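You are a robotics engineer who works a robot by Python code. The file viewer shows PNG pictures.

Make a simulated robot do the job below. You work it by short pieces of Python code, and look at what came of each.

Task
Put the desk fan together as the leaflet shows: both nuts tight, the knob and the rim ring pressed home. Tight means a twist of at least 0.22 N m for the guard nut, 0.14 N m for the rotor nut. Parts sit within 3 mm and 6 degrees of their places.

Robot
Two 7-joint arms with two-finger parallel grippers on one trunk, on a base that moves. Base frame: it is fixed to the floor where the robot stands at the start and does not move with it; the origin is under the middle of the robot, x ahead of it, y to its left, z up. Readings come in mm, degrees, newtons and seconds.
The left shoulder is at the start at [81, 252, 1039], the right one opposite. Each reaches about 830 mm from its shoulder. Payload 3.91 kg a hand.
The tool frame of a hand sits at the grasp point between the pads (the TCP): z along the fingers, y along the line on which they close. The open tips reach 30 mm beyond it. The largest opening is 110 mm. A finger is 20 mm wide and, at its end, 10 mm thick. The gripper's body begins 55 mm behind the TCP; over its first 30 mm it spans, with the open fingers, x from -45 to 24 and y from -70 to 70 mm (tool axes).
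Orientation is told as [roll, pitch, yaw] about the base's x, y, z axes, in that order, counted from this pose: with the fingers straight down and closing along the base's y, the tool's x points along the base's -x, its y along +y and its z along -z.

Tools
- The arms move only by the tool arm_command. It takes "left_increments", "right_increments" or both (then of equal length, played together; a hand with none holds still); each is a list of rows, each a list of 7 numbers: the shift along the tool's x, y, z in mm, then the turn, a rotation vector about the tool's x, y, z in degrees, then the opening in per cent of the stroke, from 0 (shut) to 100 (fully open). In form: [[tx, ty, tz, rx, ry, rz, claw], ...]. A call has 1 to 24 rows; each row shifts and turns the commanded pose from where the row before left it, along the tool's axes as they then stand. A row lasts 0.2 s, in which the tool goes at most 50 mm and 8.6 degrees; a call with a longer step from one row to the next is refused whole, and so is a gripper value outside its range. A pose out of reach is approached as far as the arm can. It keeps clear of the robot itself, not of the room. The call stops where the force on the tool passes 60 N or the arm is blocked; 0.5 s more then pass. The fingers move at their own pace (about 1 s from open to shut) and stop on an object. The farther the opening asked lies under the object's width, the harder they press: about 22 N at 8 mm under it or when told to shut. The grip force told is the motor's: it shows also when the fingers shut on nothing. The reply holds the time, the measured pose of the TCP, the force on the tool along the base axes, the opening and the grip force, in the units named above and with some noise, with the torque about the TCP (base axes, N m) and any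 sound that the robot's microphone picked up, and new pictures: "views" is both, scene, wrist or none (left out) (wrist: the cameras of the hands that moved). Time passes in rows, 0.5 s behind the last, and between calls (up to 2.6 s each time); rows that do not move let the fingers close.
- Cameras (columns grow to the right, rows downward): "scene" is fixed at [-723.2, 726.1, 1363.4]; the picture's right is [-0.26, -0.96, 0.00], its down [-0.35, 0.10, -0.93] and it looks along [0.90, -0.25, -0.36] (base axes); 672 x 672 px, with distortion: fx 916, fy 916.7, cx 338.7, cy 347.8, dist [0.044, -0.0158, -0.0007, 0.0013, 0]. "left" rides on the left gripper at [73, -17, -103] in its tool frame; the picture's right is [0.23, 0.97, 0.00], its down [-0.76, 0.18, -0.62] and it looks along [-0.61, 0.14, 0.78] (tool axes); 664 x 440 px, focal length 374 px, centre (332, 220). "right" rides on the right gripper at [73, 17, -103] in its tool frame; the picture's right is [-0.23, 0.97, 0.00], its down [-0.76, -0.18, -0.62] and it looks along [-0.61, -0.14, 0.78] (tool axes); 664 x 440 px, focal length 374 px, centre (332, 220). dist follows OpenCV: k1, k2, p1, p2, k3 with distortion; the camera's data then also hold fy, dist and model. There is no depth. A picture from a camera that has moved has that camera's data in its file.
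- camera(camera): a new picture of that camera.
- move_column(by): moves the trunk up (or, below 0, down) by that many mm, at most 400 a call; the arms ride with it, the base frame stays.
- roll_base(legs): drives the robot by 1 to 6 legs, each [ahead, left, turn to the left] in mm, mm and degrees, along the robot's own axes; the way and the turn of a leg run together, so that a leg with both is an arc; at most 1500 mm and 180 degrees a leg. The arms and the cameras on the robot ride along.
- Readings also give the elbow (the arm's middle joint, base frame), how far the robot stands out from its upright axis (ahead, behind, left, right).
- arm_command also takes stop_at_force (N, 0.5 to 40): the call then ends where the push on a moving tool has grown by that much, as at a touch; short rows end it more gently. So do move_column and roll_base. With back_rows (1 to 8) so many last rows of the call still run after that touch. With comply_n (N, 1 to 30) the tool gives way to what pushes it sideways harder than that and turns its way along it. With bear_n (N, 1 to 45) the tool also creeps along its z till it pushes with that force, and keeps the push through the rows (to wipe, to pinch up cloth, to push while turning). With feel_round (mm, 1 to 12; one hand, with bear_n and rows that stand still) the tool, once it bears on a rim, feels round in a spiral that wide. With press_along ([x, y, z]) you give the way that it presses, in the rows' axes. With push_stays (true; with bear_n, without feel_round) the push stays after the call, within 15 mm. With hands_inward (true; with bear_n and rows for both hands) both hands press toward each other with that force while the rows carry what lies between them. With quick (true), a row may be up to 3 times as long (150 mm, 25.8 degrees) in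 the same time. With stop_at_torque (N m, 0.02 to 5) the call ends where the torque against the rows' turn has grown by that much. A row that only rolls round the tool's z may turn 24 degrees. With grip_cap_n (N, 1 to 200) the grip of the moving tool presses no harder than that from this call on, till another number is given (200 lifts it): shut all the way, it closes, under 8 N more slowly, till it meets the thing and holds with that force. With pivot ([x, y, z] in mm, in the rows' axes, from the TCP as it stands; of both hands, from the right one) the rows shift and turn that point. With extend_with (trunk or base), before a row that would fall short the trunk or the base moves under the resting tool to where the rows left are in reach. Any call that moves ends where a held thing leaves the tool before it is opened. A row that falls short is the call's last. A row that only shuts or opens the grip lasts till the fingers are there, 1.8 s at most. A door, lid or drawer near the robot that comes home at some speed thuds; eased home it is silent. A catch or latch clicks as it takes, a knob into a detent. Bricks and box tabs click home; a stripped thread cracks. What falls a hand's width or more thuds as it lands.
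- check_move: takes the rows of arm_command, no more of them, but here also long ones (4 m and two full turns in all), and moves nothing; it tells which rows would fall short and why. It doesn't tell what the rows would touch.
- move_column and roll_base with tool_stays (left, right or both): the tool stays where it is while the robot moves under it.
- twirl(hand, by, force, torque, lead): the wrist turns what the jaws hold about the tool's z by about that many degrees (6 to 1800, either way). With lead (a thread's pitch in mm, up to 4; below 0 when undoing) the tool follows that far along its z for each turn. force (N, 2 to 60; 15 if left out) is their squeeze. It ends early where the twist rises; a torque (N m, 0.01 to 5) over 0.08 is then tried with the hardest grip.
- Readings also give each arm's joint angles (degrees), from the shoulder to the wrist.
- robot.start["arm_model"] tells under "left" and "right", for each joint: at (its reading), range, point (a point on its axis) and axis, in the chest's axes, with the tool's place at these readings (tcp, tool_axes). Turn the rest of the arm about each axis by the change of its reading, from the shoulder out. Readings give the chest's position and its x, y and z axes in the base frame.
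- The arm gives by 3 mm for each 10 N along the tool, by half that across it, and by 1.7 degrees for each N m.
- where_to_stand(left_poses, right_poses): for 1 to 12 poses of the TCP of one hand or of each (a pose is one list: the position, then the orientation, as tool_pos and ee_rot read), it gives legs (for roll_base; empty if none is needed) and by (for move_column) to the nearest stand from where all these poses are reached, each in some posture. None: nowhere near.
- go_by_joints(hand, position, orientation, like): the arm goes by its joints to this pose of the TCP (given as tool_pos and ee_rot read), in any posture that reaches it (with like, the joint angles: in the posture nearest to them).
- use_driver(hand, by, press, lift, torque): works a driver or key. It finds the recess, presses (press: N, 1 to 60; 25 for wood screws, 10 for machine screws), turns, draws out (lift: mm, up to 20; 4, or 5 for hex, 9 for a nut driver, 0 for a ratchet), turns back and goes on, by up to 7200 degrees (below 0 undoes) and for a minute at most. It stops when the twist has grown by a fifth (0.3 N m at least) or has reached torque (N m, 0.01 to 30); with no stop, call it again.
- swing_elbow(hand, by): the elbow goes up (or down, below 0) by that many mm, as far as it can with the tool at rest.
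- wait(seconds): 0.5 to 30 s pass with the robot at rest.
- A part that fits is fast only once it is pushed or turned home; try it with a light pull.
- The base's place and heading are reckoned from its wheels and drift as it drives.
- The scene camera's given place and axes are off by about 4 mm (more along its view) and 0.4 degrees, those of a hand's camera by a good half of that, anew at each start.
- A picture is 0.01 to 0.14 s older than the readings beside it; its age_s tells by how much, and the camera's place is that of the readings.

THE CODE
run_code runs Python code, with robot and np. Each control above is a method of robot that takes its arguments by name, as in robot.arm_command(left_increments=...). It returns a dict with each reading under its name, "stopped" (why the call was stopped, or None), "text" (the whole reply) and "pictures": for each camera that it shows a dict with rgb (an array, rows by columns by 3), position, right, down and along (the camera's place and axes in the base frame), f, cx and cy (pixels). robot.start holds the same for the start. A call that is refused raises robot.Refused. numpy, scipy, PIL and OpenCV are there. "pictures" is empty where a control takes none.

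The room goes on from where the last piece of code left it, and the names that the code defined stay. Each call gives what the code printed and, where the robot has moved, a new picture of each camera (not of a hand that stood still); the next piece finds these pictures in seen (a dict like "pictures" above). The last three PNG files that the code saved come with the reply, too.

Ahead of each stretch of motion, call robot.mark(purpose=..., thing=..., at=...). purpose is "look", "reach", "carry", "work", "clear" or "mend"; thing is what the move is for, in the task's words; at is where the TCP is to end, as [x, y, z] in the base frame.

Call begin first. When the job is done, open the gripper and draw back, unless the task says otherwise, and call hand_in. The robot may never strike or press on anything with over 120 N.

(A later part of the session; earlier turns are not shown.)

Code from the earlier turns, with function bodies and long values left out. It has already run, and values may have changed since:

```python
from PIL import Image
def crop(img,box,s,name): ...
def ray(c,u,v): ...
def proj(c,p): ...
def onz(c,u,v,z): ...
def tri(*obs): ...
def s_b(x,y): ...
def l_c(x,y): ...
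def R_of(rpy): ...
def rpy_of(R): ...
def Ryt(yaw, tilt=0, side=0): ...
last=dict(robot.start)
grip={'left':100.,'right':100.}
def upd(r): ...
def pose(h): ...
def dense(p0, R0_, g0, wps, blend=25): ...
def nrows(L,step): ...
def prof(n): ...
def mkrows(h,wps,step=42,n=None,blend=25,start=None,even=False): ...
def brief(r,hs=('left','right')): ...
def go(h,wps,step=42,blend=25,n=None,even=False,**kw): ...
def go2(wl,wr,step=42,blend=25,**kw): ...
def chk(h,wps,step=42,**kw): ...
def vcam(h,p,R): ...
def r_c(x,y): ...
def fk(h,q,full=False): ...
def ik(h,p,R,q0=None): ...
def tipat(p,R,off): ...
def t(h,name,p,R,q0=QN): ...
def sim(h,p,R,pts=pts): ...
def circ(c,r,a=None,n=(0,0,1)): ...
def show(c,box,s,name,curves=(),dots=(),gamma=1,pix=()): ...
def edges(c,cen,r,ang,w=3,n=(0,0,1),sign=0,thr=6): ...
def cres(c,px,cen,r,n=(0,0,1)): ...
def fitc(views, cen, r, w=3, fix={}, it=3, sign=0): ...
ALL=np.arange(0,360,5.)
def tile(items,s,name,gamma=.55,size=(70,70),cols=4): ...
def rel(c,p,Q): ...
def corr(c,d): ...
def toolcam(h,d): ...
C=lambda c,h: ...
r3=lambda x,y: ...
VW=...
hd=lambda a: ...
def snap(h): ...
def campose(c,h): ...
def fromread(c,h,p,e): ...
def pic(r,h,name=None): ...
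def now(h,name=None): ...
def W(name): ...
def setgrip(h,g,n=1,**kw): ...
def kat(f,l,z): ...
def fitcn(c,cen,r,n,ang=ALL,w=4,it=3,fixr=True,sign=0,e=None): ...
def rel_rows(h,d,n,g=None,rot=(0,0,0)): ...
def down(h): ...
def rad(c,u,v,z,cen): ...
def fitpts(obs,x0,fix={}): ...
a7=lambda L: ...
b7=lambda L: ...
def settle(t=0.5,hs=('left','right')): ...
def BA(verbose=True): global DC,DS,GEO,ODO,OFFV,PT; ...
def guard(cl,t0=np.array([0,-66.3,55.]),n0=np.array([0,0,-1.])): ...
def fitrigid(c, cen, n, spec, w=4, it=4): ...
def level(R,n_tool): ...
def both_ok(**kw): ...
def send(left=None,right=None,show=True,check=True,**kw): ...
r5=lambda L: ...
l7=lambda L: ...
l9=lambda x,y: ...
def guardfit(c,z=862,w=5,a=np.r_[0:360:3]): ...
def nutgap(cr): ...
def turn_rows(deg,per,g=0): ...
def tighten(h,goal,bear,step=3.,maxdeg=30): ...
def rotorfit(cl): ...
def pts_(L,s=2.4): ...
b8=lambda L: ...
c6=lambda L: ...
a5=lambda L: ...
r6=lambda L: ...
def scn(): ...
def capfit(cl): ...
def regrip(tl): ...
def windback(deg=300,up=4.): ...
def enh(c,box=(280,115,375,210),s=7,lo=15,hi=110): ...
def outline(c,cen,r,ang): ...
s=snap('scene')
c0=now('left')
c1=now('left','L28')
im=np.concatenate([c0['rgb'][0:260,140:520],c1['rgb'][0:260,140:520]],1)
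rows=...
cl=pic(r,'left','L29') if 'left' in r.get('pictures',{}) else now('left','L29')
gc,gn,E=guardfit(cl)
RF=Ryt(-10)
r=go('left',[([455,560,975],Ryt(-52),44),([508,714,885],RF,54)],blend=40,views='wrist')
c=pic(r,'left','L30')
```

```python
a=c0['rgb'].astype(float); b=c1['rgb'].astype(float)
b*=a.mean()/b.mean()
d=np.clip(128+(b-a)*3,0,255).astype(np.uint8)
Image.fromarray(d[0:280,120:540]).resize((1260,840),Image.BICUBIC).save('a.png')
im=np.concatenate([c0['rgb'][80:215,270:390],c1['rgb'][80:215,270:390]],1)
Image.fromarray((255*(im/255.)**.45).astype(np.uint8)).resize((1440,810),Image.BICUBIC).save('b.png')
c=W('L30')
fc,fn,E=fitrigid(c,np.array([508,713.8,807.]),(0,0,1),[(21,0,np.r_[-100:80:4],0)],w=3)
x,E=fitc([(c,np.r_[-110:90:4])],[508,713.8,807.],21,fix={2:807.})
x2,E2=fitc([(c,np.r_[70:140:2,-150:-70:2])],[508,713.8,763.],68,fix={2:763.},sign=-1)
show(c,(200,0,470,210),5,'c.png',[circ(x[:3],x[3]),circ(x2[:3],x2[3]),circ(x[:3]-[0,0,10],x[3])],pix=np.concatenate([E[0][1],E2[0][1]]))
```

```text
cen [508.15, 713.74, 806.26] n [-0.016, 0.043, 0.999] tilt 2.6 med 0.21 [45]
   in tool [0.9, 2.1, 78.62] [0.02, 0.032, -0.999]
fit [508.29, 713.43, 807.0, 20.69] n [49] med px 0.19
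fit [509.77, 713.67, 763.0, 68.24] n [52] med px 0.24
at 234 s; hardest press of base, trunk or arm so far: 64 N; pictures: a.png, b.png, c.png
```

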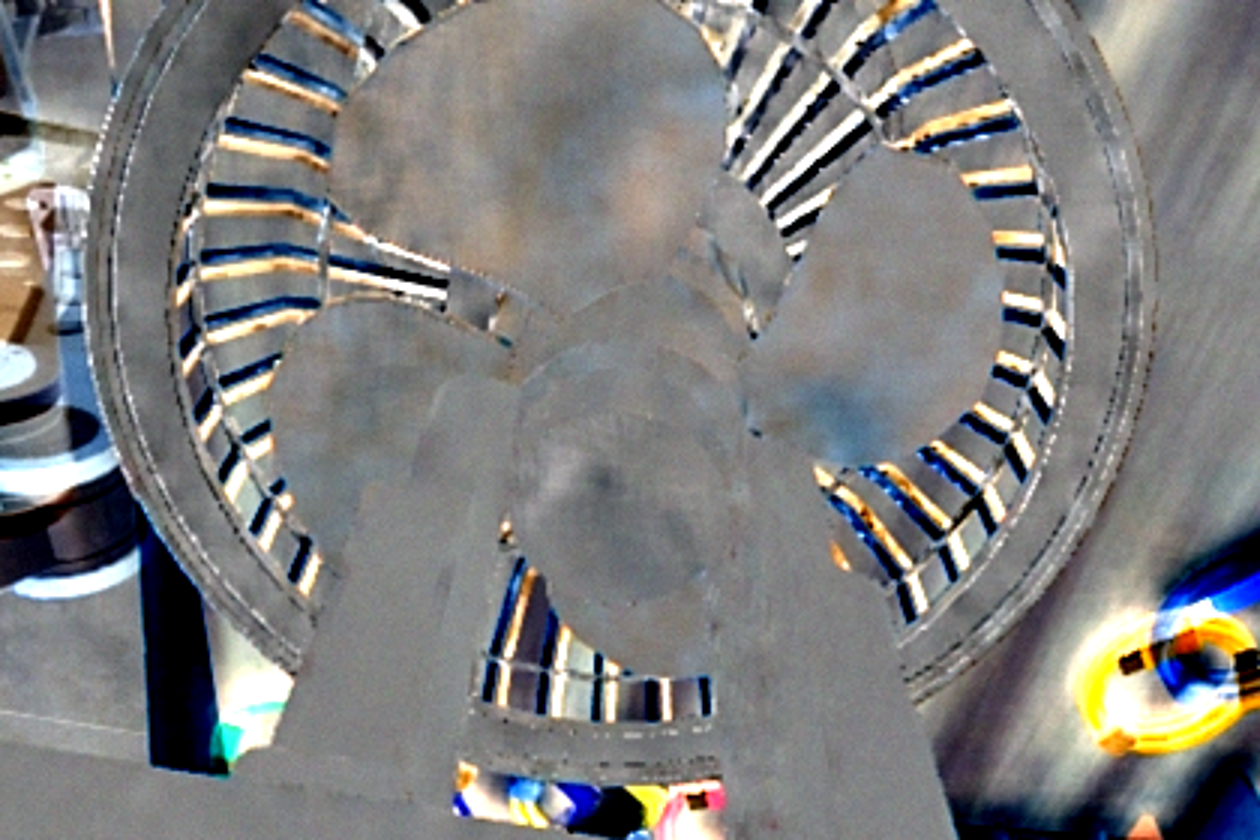

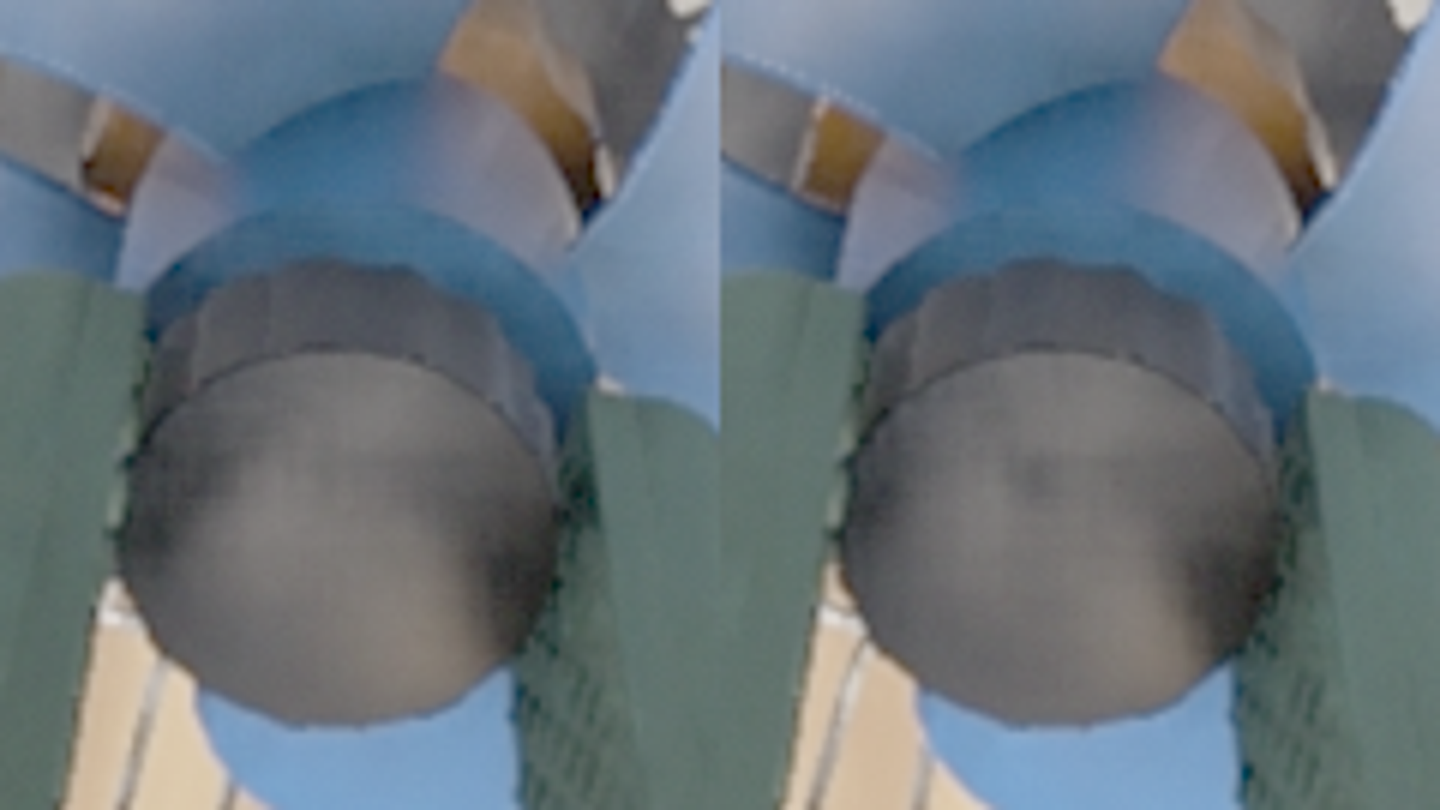

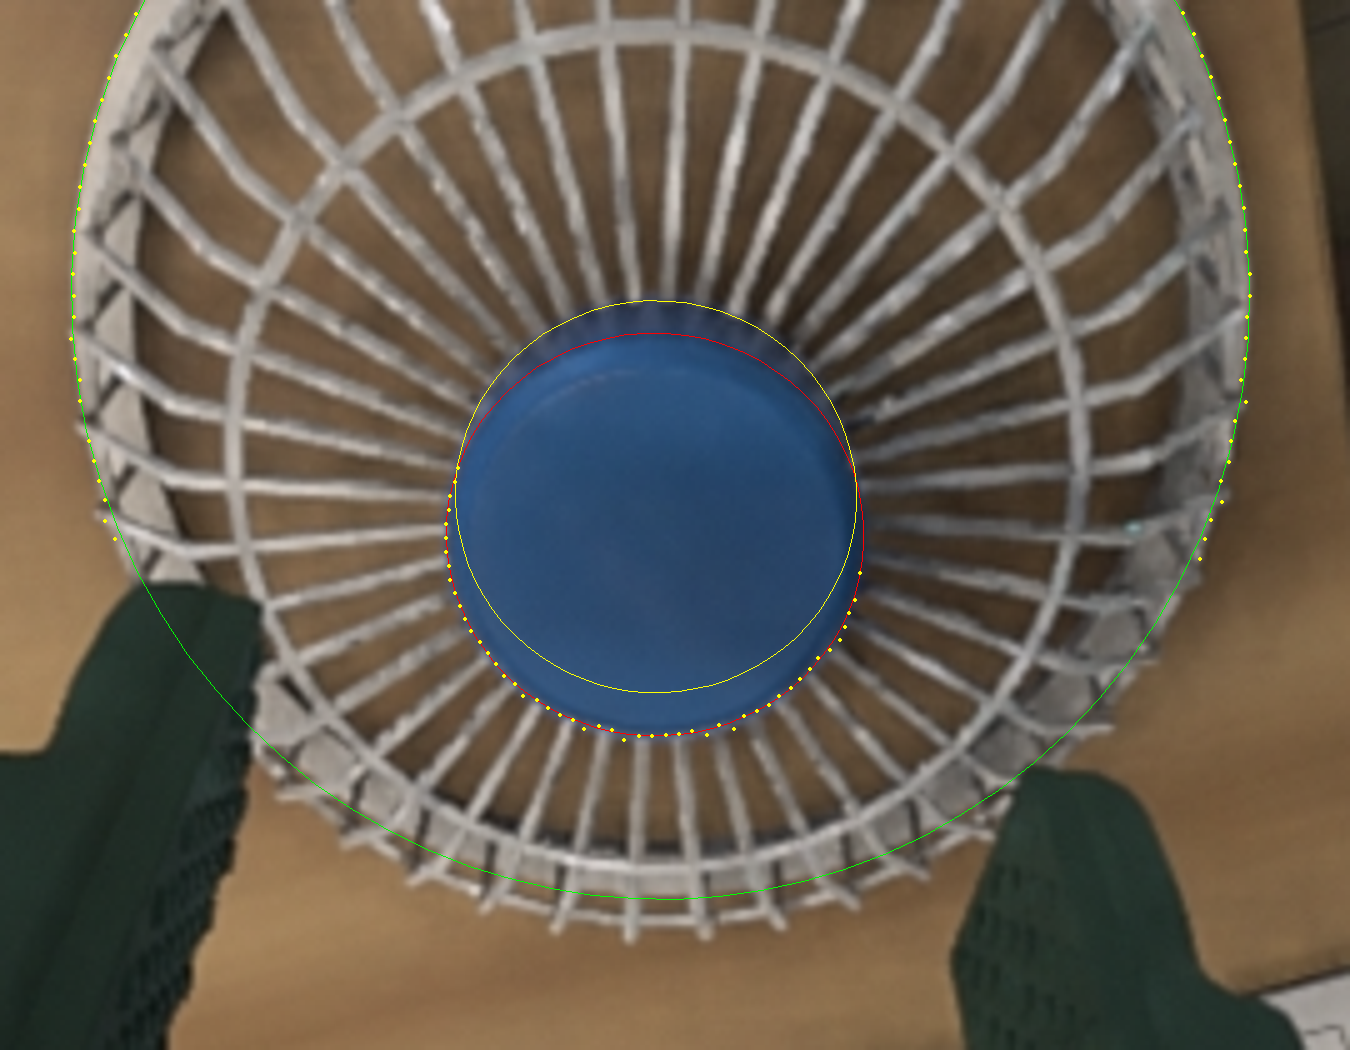

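```python
cl=W('L29'); gc,gn,E=guardfit(cl)
show(cl,(260,40,400,170),8,'a.png',[],gamma=.5)
show(cl,(260,40,400,170),8,'b.png',[circ(gc+[0,0,55.5],13.65),circ(gc+[0,0,43],13.65),circ(gc+[0,0,43],16.95)],gamma=.5)
ims=[W(n)['rgb'][0:260,140:520] for n in ('L25','L26','L27','L28')]
print([(n,W(n)['tp'],rpy_of(W(n)['tR'])) for n in ('L25','L26','L27','L28')])
im=np.concatenate([np.concatenate(ims[:2],1),np.concatenate(ims[2:],1)],0)
Image.fromarray((255*(im/255.)**.6).astype(np.uint8)).resize((1520,1040),Image.BICUBIC).save('c.png')
```

```text
cen [423.97, 474.87, 860.72] n [-0.0, -0.001, 1.0] tilt 0.1 med 0.11 [71, 75]
   in tool [0.58, -1.92, 109.07] [-0.001, 0.003, -1.0]
[('L25', array([424.6, 475.7, 935.3]), array([  0.2,   0.2, 172.1])), ('L26', array([425. , 474.9, 936.3]), array([  0.3,  -0.2, -53.7])), ('L27', array([425.3, 473.9, 935.3]), array([  0.2,  -0.4, -67.8])), ('L28', array([425.1, 473.9, 935.3]), array([  0.2,  -0.1, -74.6]))]
at 234 s; hardest press of base, trunk or arm so far: 64 N; pictures: a.png, b.png, c.png
```

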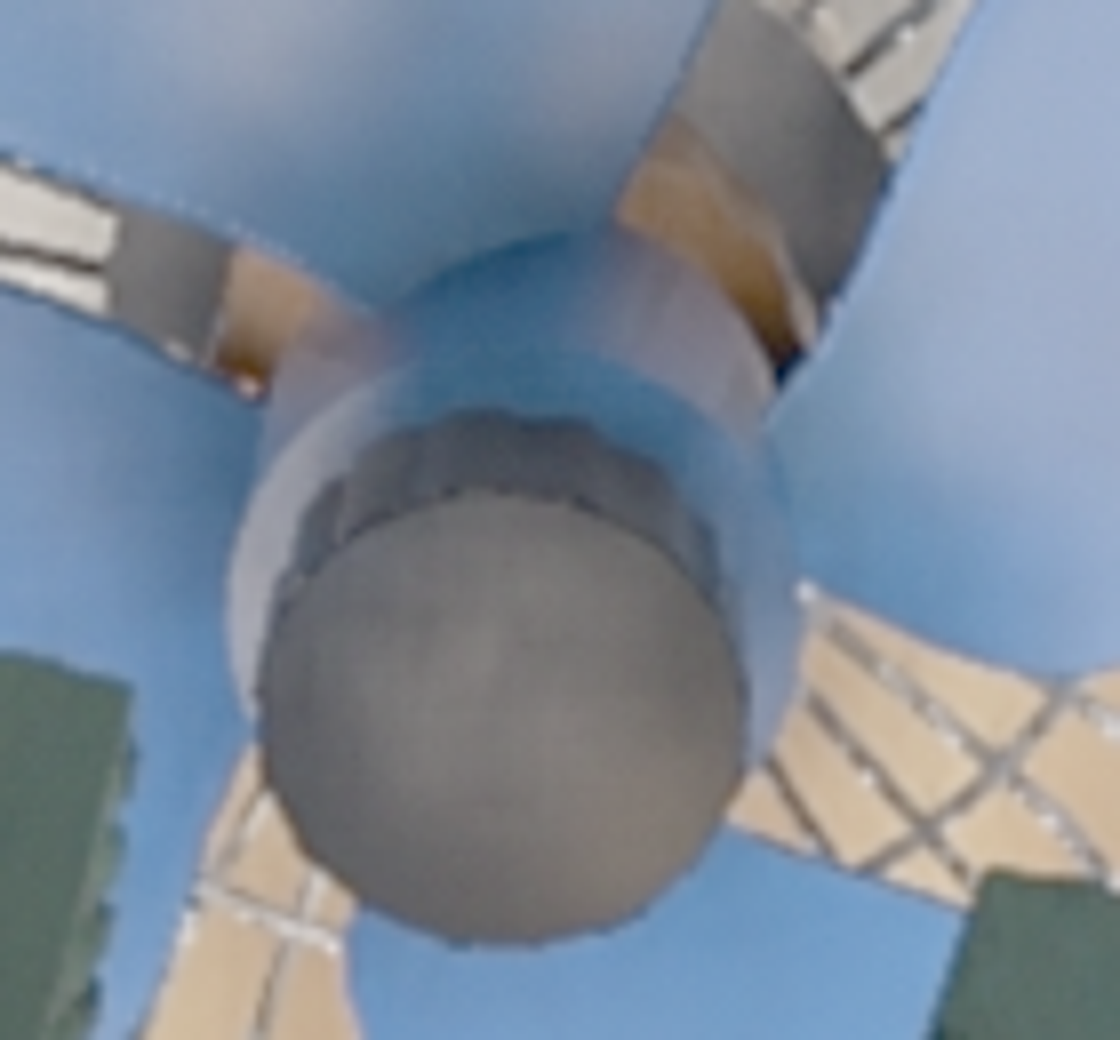

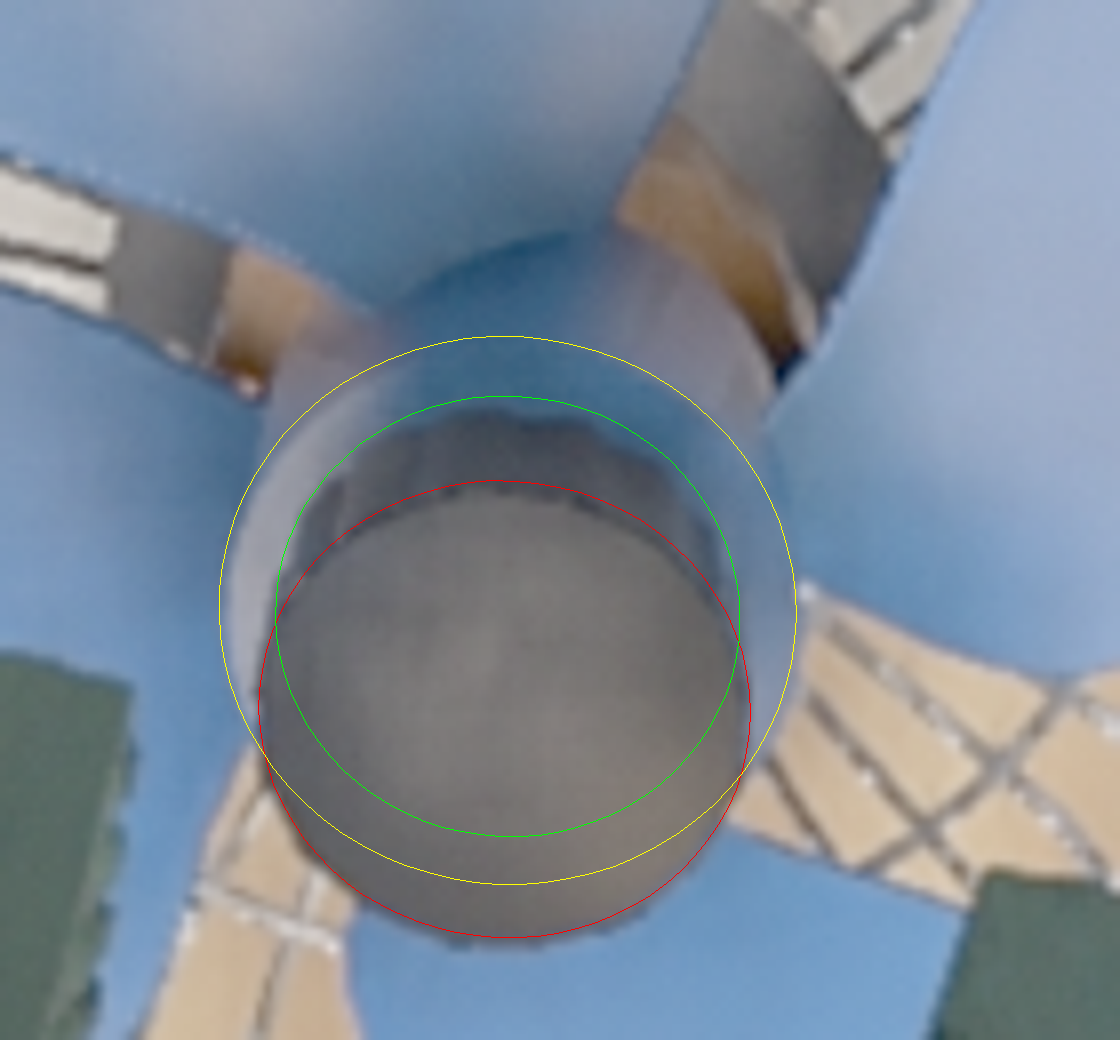

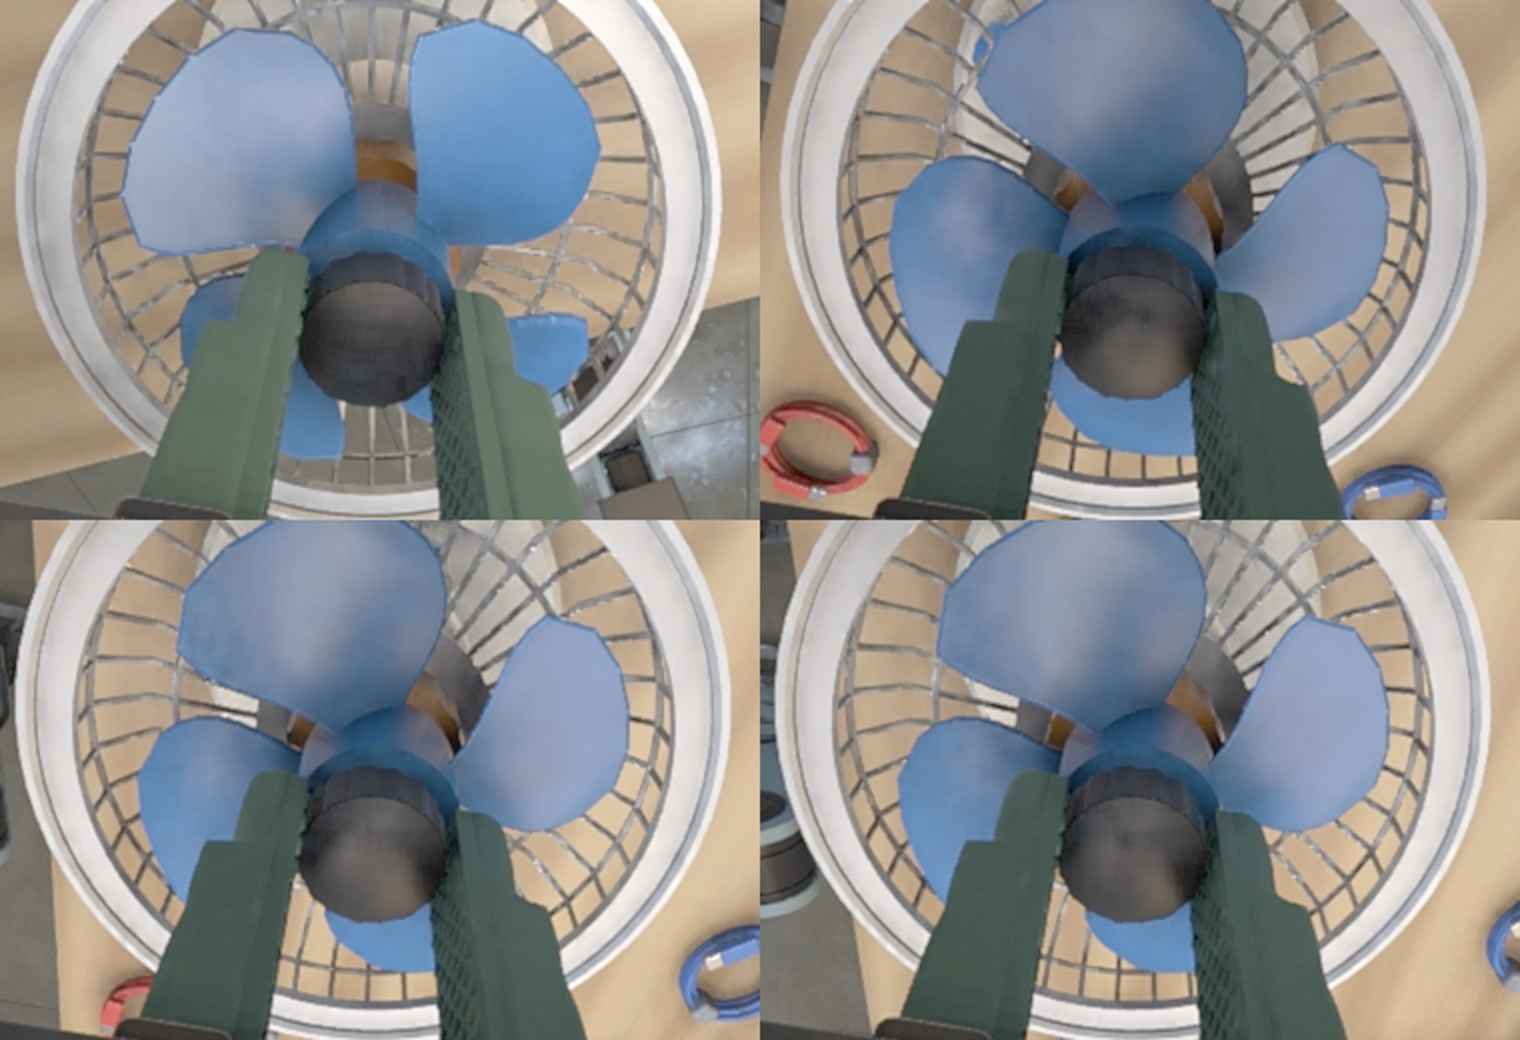

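```python
robot.mark(purpose='reach',thing='front guard',at=[508.4,713.6,829.5])
r=go('left',[([508.4,713.6,850],RF,50),([508.4,713.6,829.5],RF,46)],step=25,blend=10,views='wrist')
c=pic(r,'left','L31')
x,E=fitc([(c,np.r_[-70:50:3])],[508.3,713.5,807.],20.7,fix={2:807.,3:20.7})
fc,fn,E=fitrigid(c,np.array([508.3,713.5,807.]),(0,0,1),[(20.7,0,np.r_[-70:50:4],0),(20.7,-10,np.r_[110:230:4],0)],w=3)
show(c,(130,0,530,280),3.5,'a.png',[circ(x[:3],20.7),circ(x[:3]-[0,0,10],20.7),circ(x[:3]-[0,0,44],68)])
crop(snap('scene')['rgb'],(55,350,195,470),7,'b.png')
```

```text
t 234.7 stopped: None
  left pos [508.3, 715.1, 830.0] rot [0.1, 0.3, -10.1] F [-0.9, 0.7, 0.1] T [0.0, -0.03, -0.01] w 50.1 gf 0.1 
     q [96.1, 38.6, -74.0, 63.4, 74.4, -85.9, -14.6] elbow [207.4, 659.9, 1050.5]
  >> left joints allow a turn about the tool's z of: [150.0, -190.0] | hardest press of base, trunk or arm so far: 64 N | stops so far: 1
fit [507.68, 714.52, 807.0, 20.7] n [40] med px 0.26
cen [507.34, 714.31, 806.73] n [-0.039, -0.019, 0.999] tilt 2.5 med 0.29 [29, 27]
   in tool [0.68, -0.98, 23.27] [0.04, -0.024, -0.999]
at 235 s; hardest press of base, trunk or arm so far: 64 N; pictures: scene, left, a.png, b.png
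```

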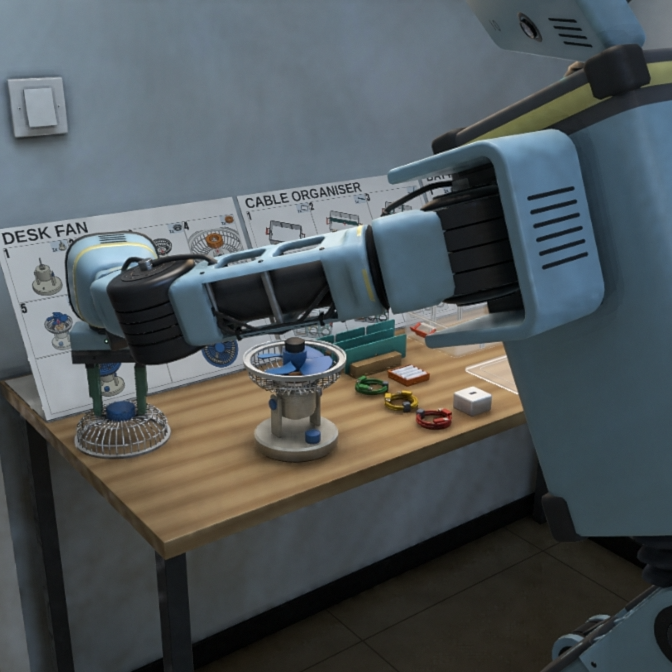

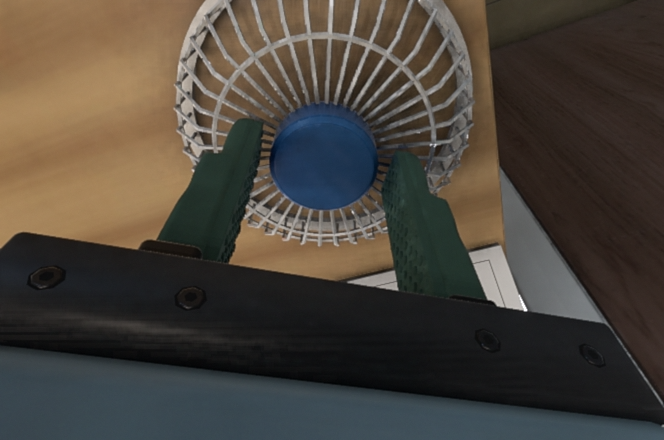

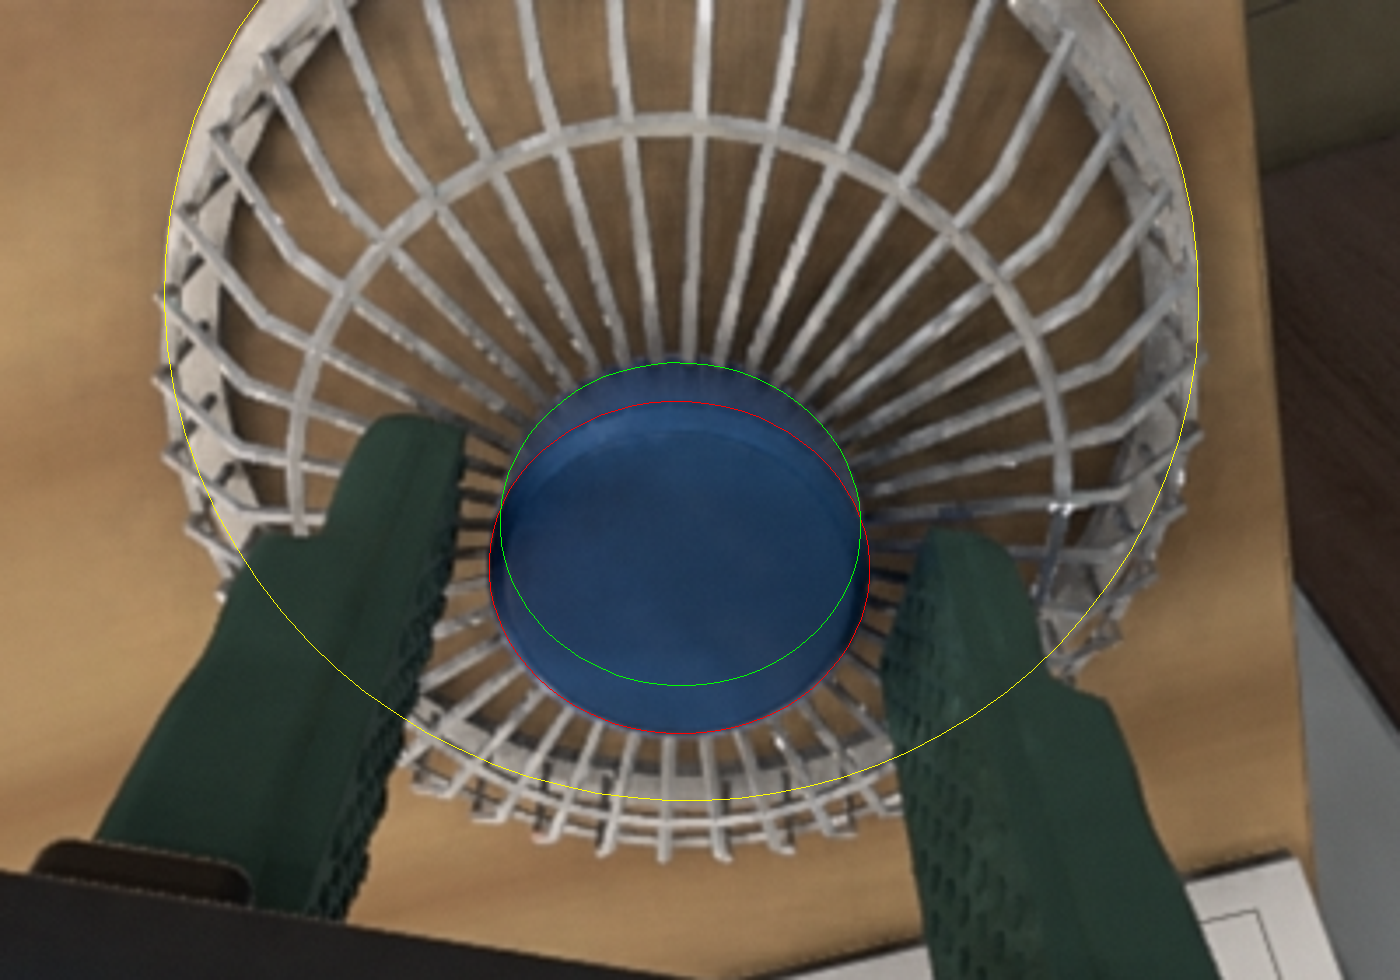

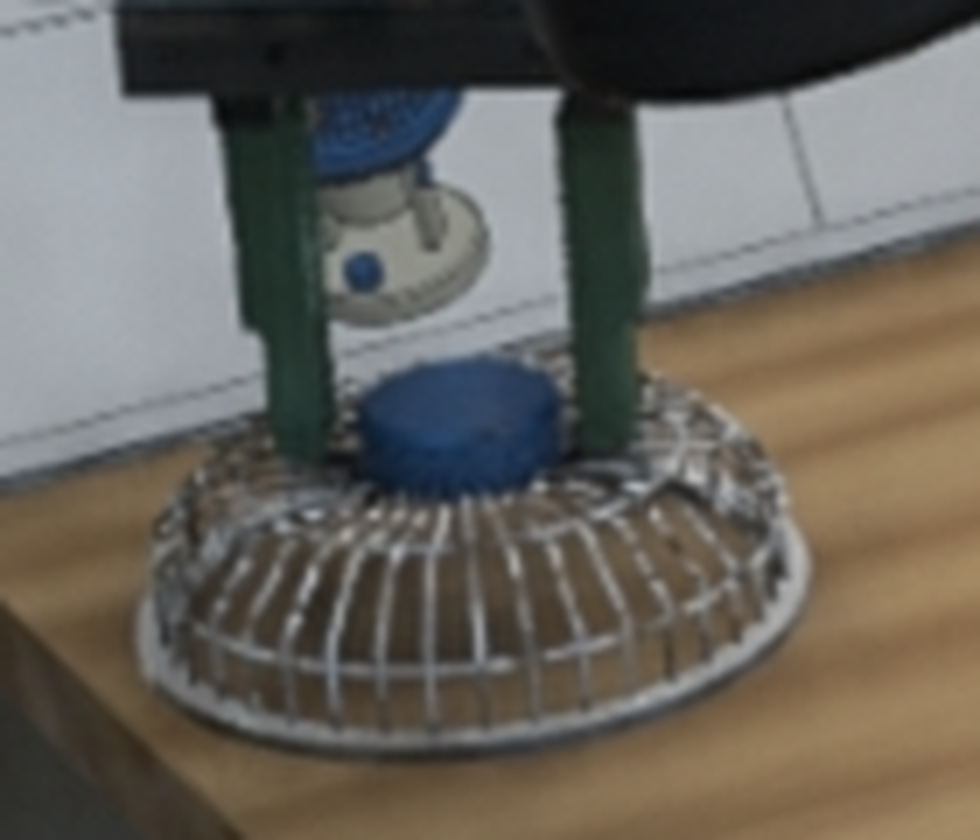

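```python
r=send(left=[[0.3,-0.4,2,0,0,0,42]]+[[0,0,0,0,0,0,0]],views='wrist')
c=pic(r,'left','L32')
fc,fn,E=fitrigid(c,np.array([507.5,714.3,807.]),(0,0,1),[(20.7,0,np.r_[-70:50:4],0),(20.7,-10,np.r_[110:230:4],0)],w=3)
assert 37<r['left_gripper_width']<43
robot.mark(purpose='carry',thing='front guard',at=[424,475,958])
p,R=pose('left')
r=go('left',[(p+[0,0,50],RF),([484,645,992],RF),([454,560,1010],RF),([424.3,475,1006],RF)],step=34,blend=35,views='wrist')
c=pic(r,'left','L33')
fc,fn,E=fitrigid(c,c['tp']+c['tR']@[0.5,0,21.3],(0,0,1),[(20.7,0,np.r_[-70:50:4],0),(20.7,-10,np.r_[110:230:4],0)],w=3)
show(c,(130,0,530,280),3.5,'a.png',[circ(fc,20.7),circ(fc-[0,0,44],68),circ(np.array([424,474.9,893.7]),71.5)])
crop(snap('scene')['rgb'],(220,250,380,470),5,'b.png')
```

```text
t 235.7 stopped: None
  left pos [508.2, 714.7, 828.4] rot [0.1, 0.3, -10.1] F [0.3, 0.8, 2.2] T [-0.01, 0.01, 0.02] w 40.7 gf 21.8 
     q [95.9, 38.7, -73.9, 63.6, 74.3, -85.7, -14.6] elbow [206.7, 662.2, 1052.8]
  >> left joints allow a turn about the tool's z of: [160.0, -190.0] | hardest press of base, trunk or arm so far: 64 N | stops so far: 1
cen [506.74, 714.0, 806.07] n [-0.125, -0.061, 0.99] tilt 8.0 med 0.19 [30, 22]
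   in tool [1.2, -0.99, 22.34] [0.118, -0.08, -0.99]
t 239.1 stopped: None
  left pos [422.8, 473.4, 1003.7] rot [0.2, -0.3, -10.0] F [0.1, 0.0, -0.7] T [-0.05, -0.04, 0.03] w 40.7 gf 22.0 
     q [113.4, 42.7, -75.9, 118.7, 93.3, -101.5, 38.2] elbow [199.6, 679.9, 1129.3]
  >> left joints allow a turn about the tool's z of: [210.0, -130.0] | hardest press of base, trunk or arm so far: 64 N | stops so far: 1
cen [422.27, 473.59, 982.75] n [-0.028, 0.035, 0.999] tilt 2.6 med 0.23 [30, 26]
   in tool [0.67, 0.02, 20.95] [0.029, 0.033, -0.999]
at 239 s; hardest press of base, trunk or arm so far: 64 N; pictures: scene, left, a.png, b.png
```

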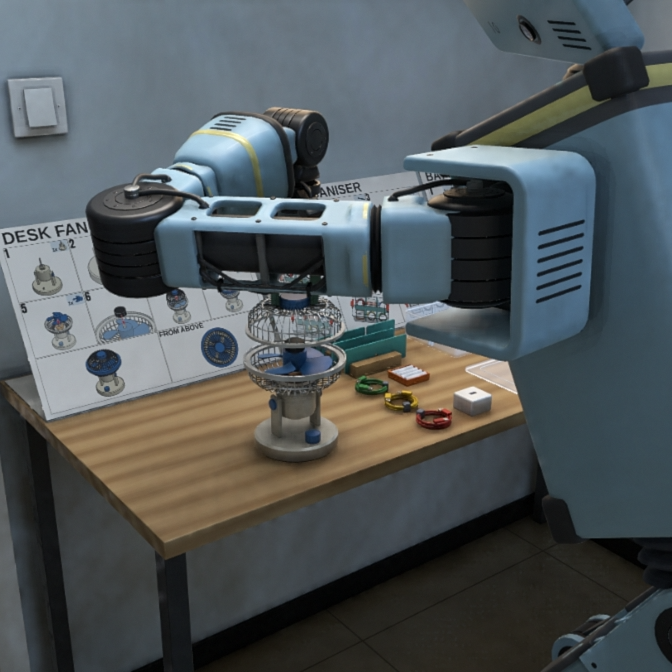

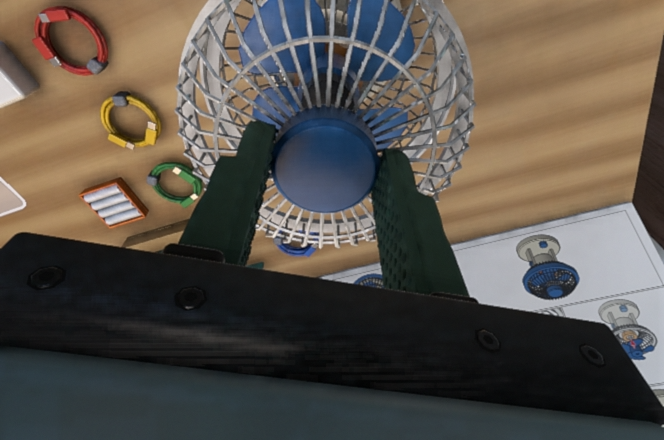

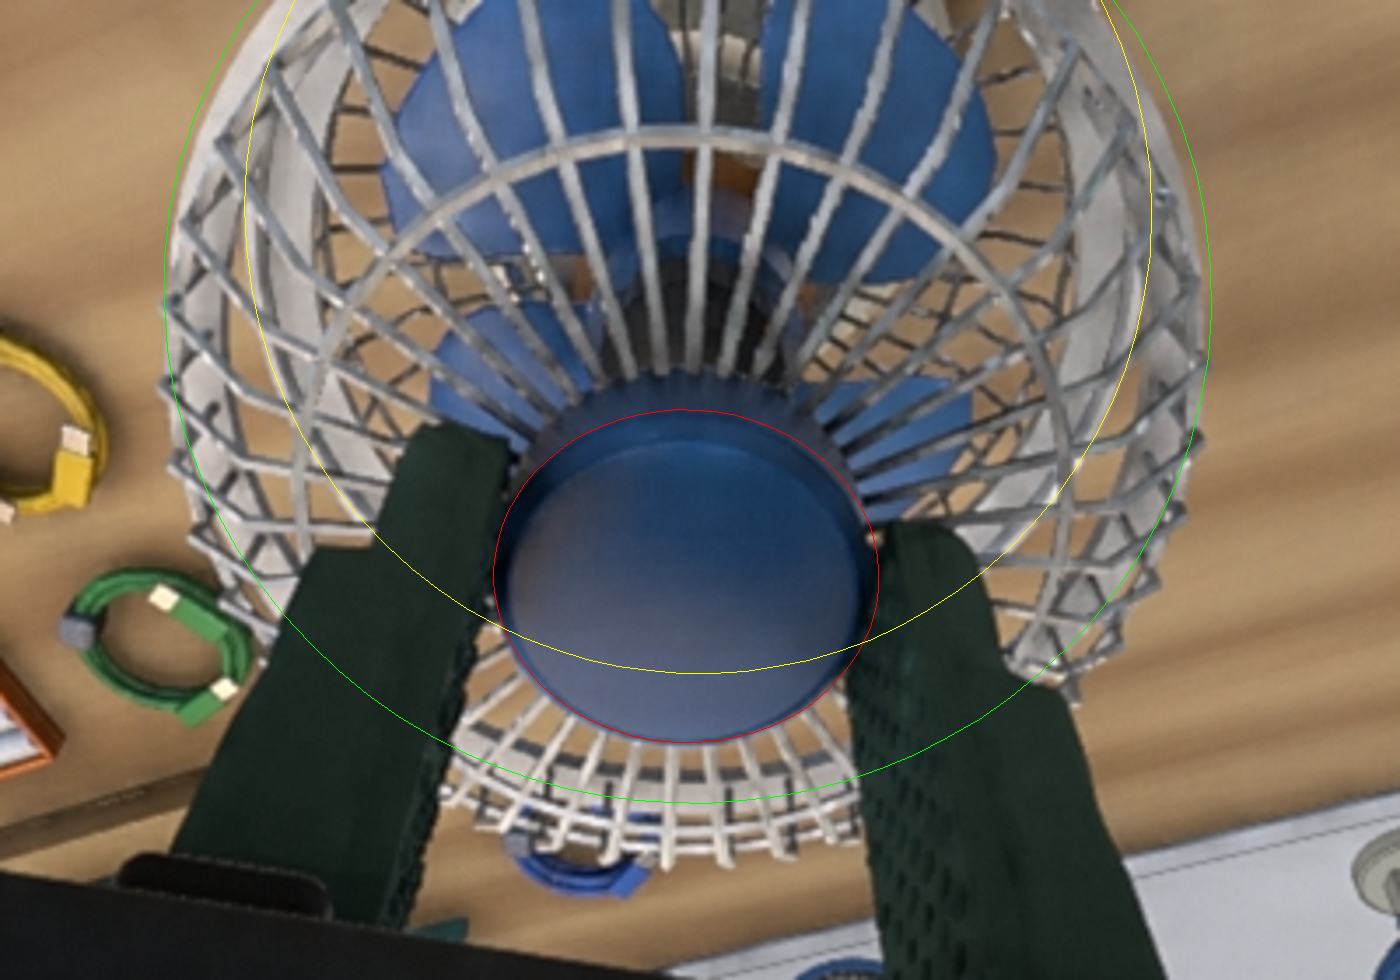

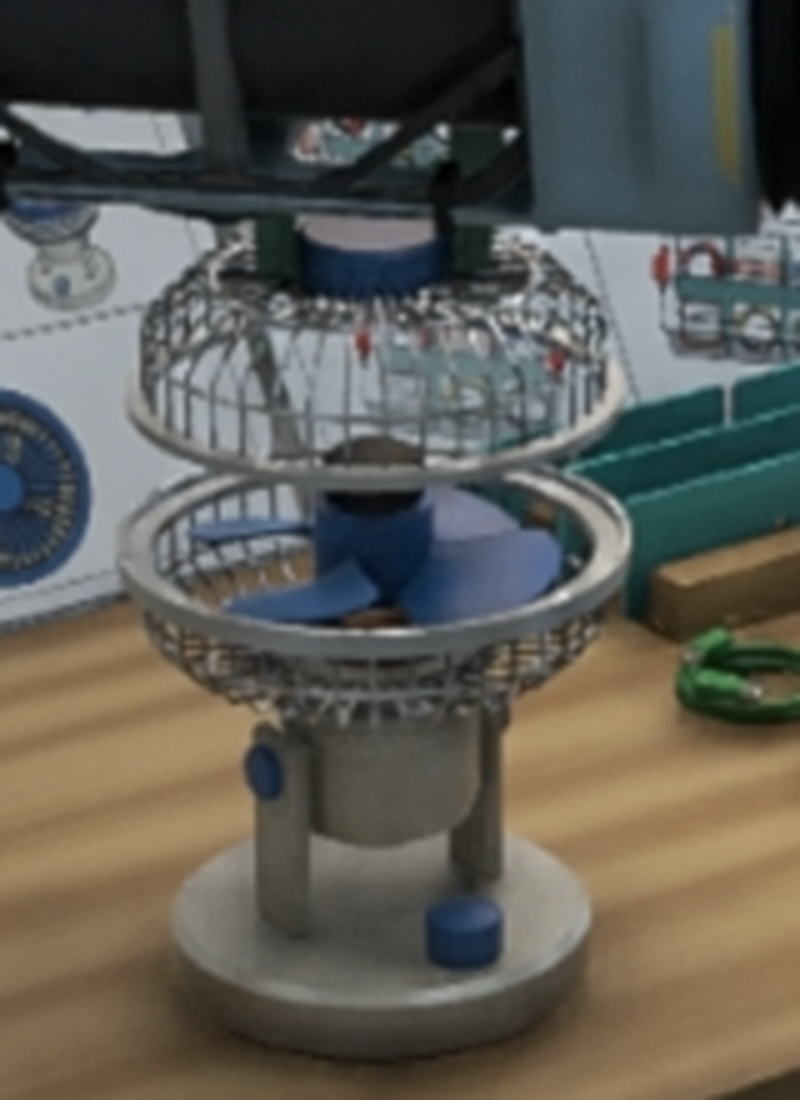

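```python
c=W('L33'); c2=W('L32')
# wire ring + rim of the front guard, learnt from the two table views
print('outer edge of wire ring')
xr,E=fitc([(W('L30'),np.r_[70:270:2]),(W('L31'),np.r_[100:240:2])],[508,714,791],39.5,w=3,sign=-1)
xr2,E=fitc([(W('L30'),np.r_[70:270:2]),(W('L31'),np.r_[100:240:2])],[508,714,791],37.5,w=3,sign=1)
a=c2['rgb'].astype(float); b=c['rgb'].astype(float)
im=np.stack([a.mean(2),b.mean(2),b.mean(2)],2).astype(np.uint8)
Image.fromarray(im[0:280,130:530]).resize((1400,980),Image.BICUBIC).save('a.png')
A=np.r_[60:125:1.5,215:285:1.5]
g1,E1=fitc([(c,A)],[424,474.9,890.1],62,w=4,fix={2:890.1,3:62},sign=1)
g2,E2=fitc([(c,A)],[424,474.9,890.1],62,w=4,fix={3:62},sign=1)
g3,E3=fitc([(c,A)],[424,474.9,893.7],71.5,w=3,fix={2:893.7,3:71.5},sign=-1)
n1,E4=fitc([(c,np.r_[100:240:4])],[424,474.9,904.5],13.3,w=3,fix={2:904.5,3:13.3},sign=1)
show(c,(130,0,530,280),3.5,'b.png',[circ(g1[:3],62),circ(g3[:3],71.5),circ(n1[:3],13.3)],pix=np.concatenate([E1[0][1],E3[0][1],E4[0][1]]))
s=scn()
s1,Es1=fitc([(s,np.r_[75:255:3])],[424,475,886],71.5,w=2,fix={3:71.5})
s2,Es2=fitc([(s,np.r_[75:255:3])],[423,474,936],68,w=2,fix={3:68})
show(s,(230,290,360,400),10,'c.png',[circ(np.array([424,474.9,893.7]),71.5),circ(np.array([422.4,473.5,935.4]),68),circ(np.array([422.4,473.5,938.4]),68)])
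```

```text
outer edge of wire ring
fit [505.09, 713.78, 798.72, 37.46] n [17, 9] med px 0.45
fit [510.03, 714.23, 787.13, 37.83] n [21, 16] med px 0.59
fit [425.32, 474.48, 890.1, 62.0] n [72] med px 0.41
fit [425.29, 474.58, 890.85, 62.0] n [70] med px 0.22
fit [425.65, 474.64, 893.7, 71.5] n [47] med px 0.27
fit [424.77, 475.11, 904.5, 13.3] n [16] med px 0.64
fit [430.19, 474.59, 883.94, 71.5] n [53] med px 0.28
fit [387.95, 483.15, 950.75, 68.0] n [42] med px 0.26
at 239 s; hardest press of base, trunk or arm so far: 64 N; pictures: a.png, b.png, c.png
```

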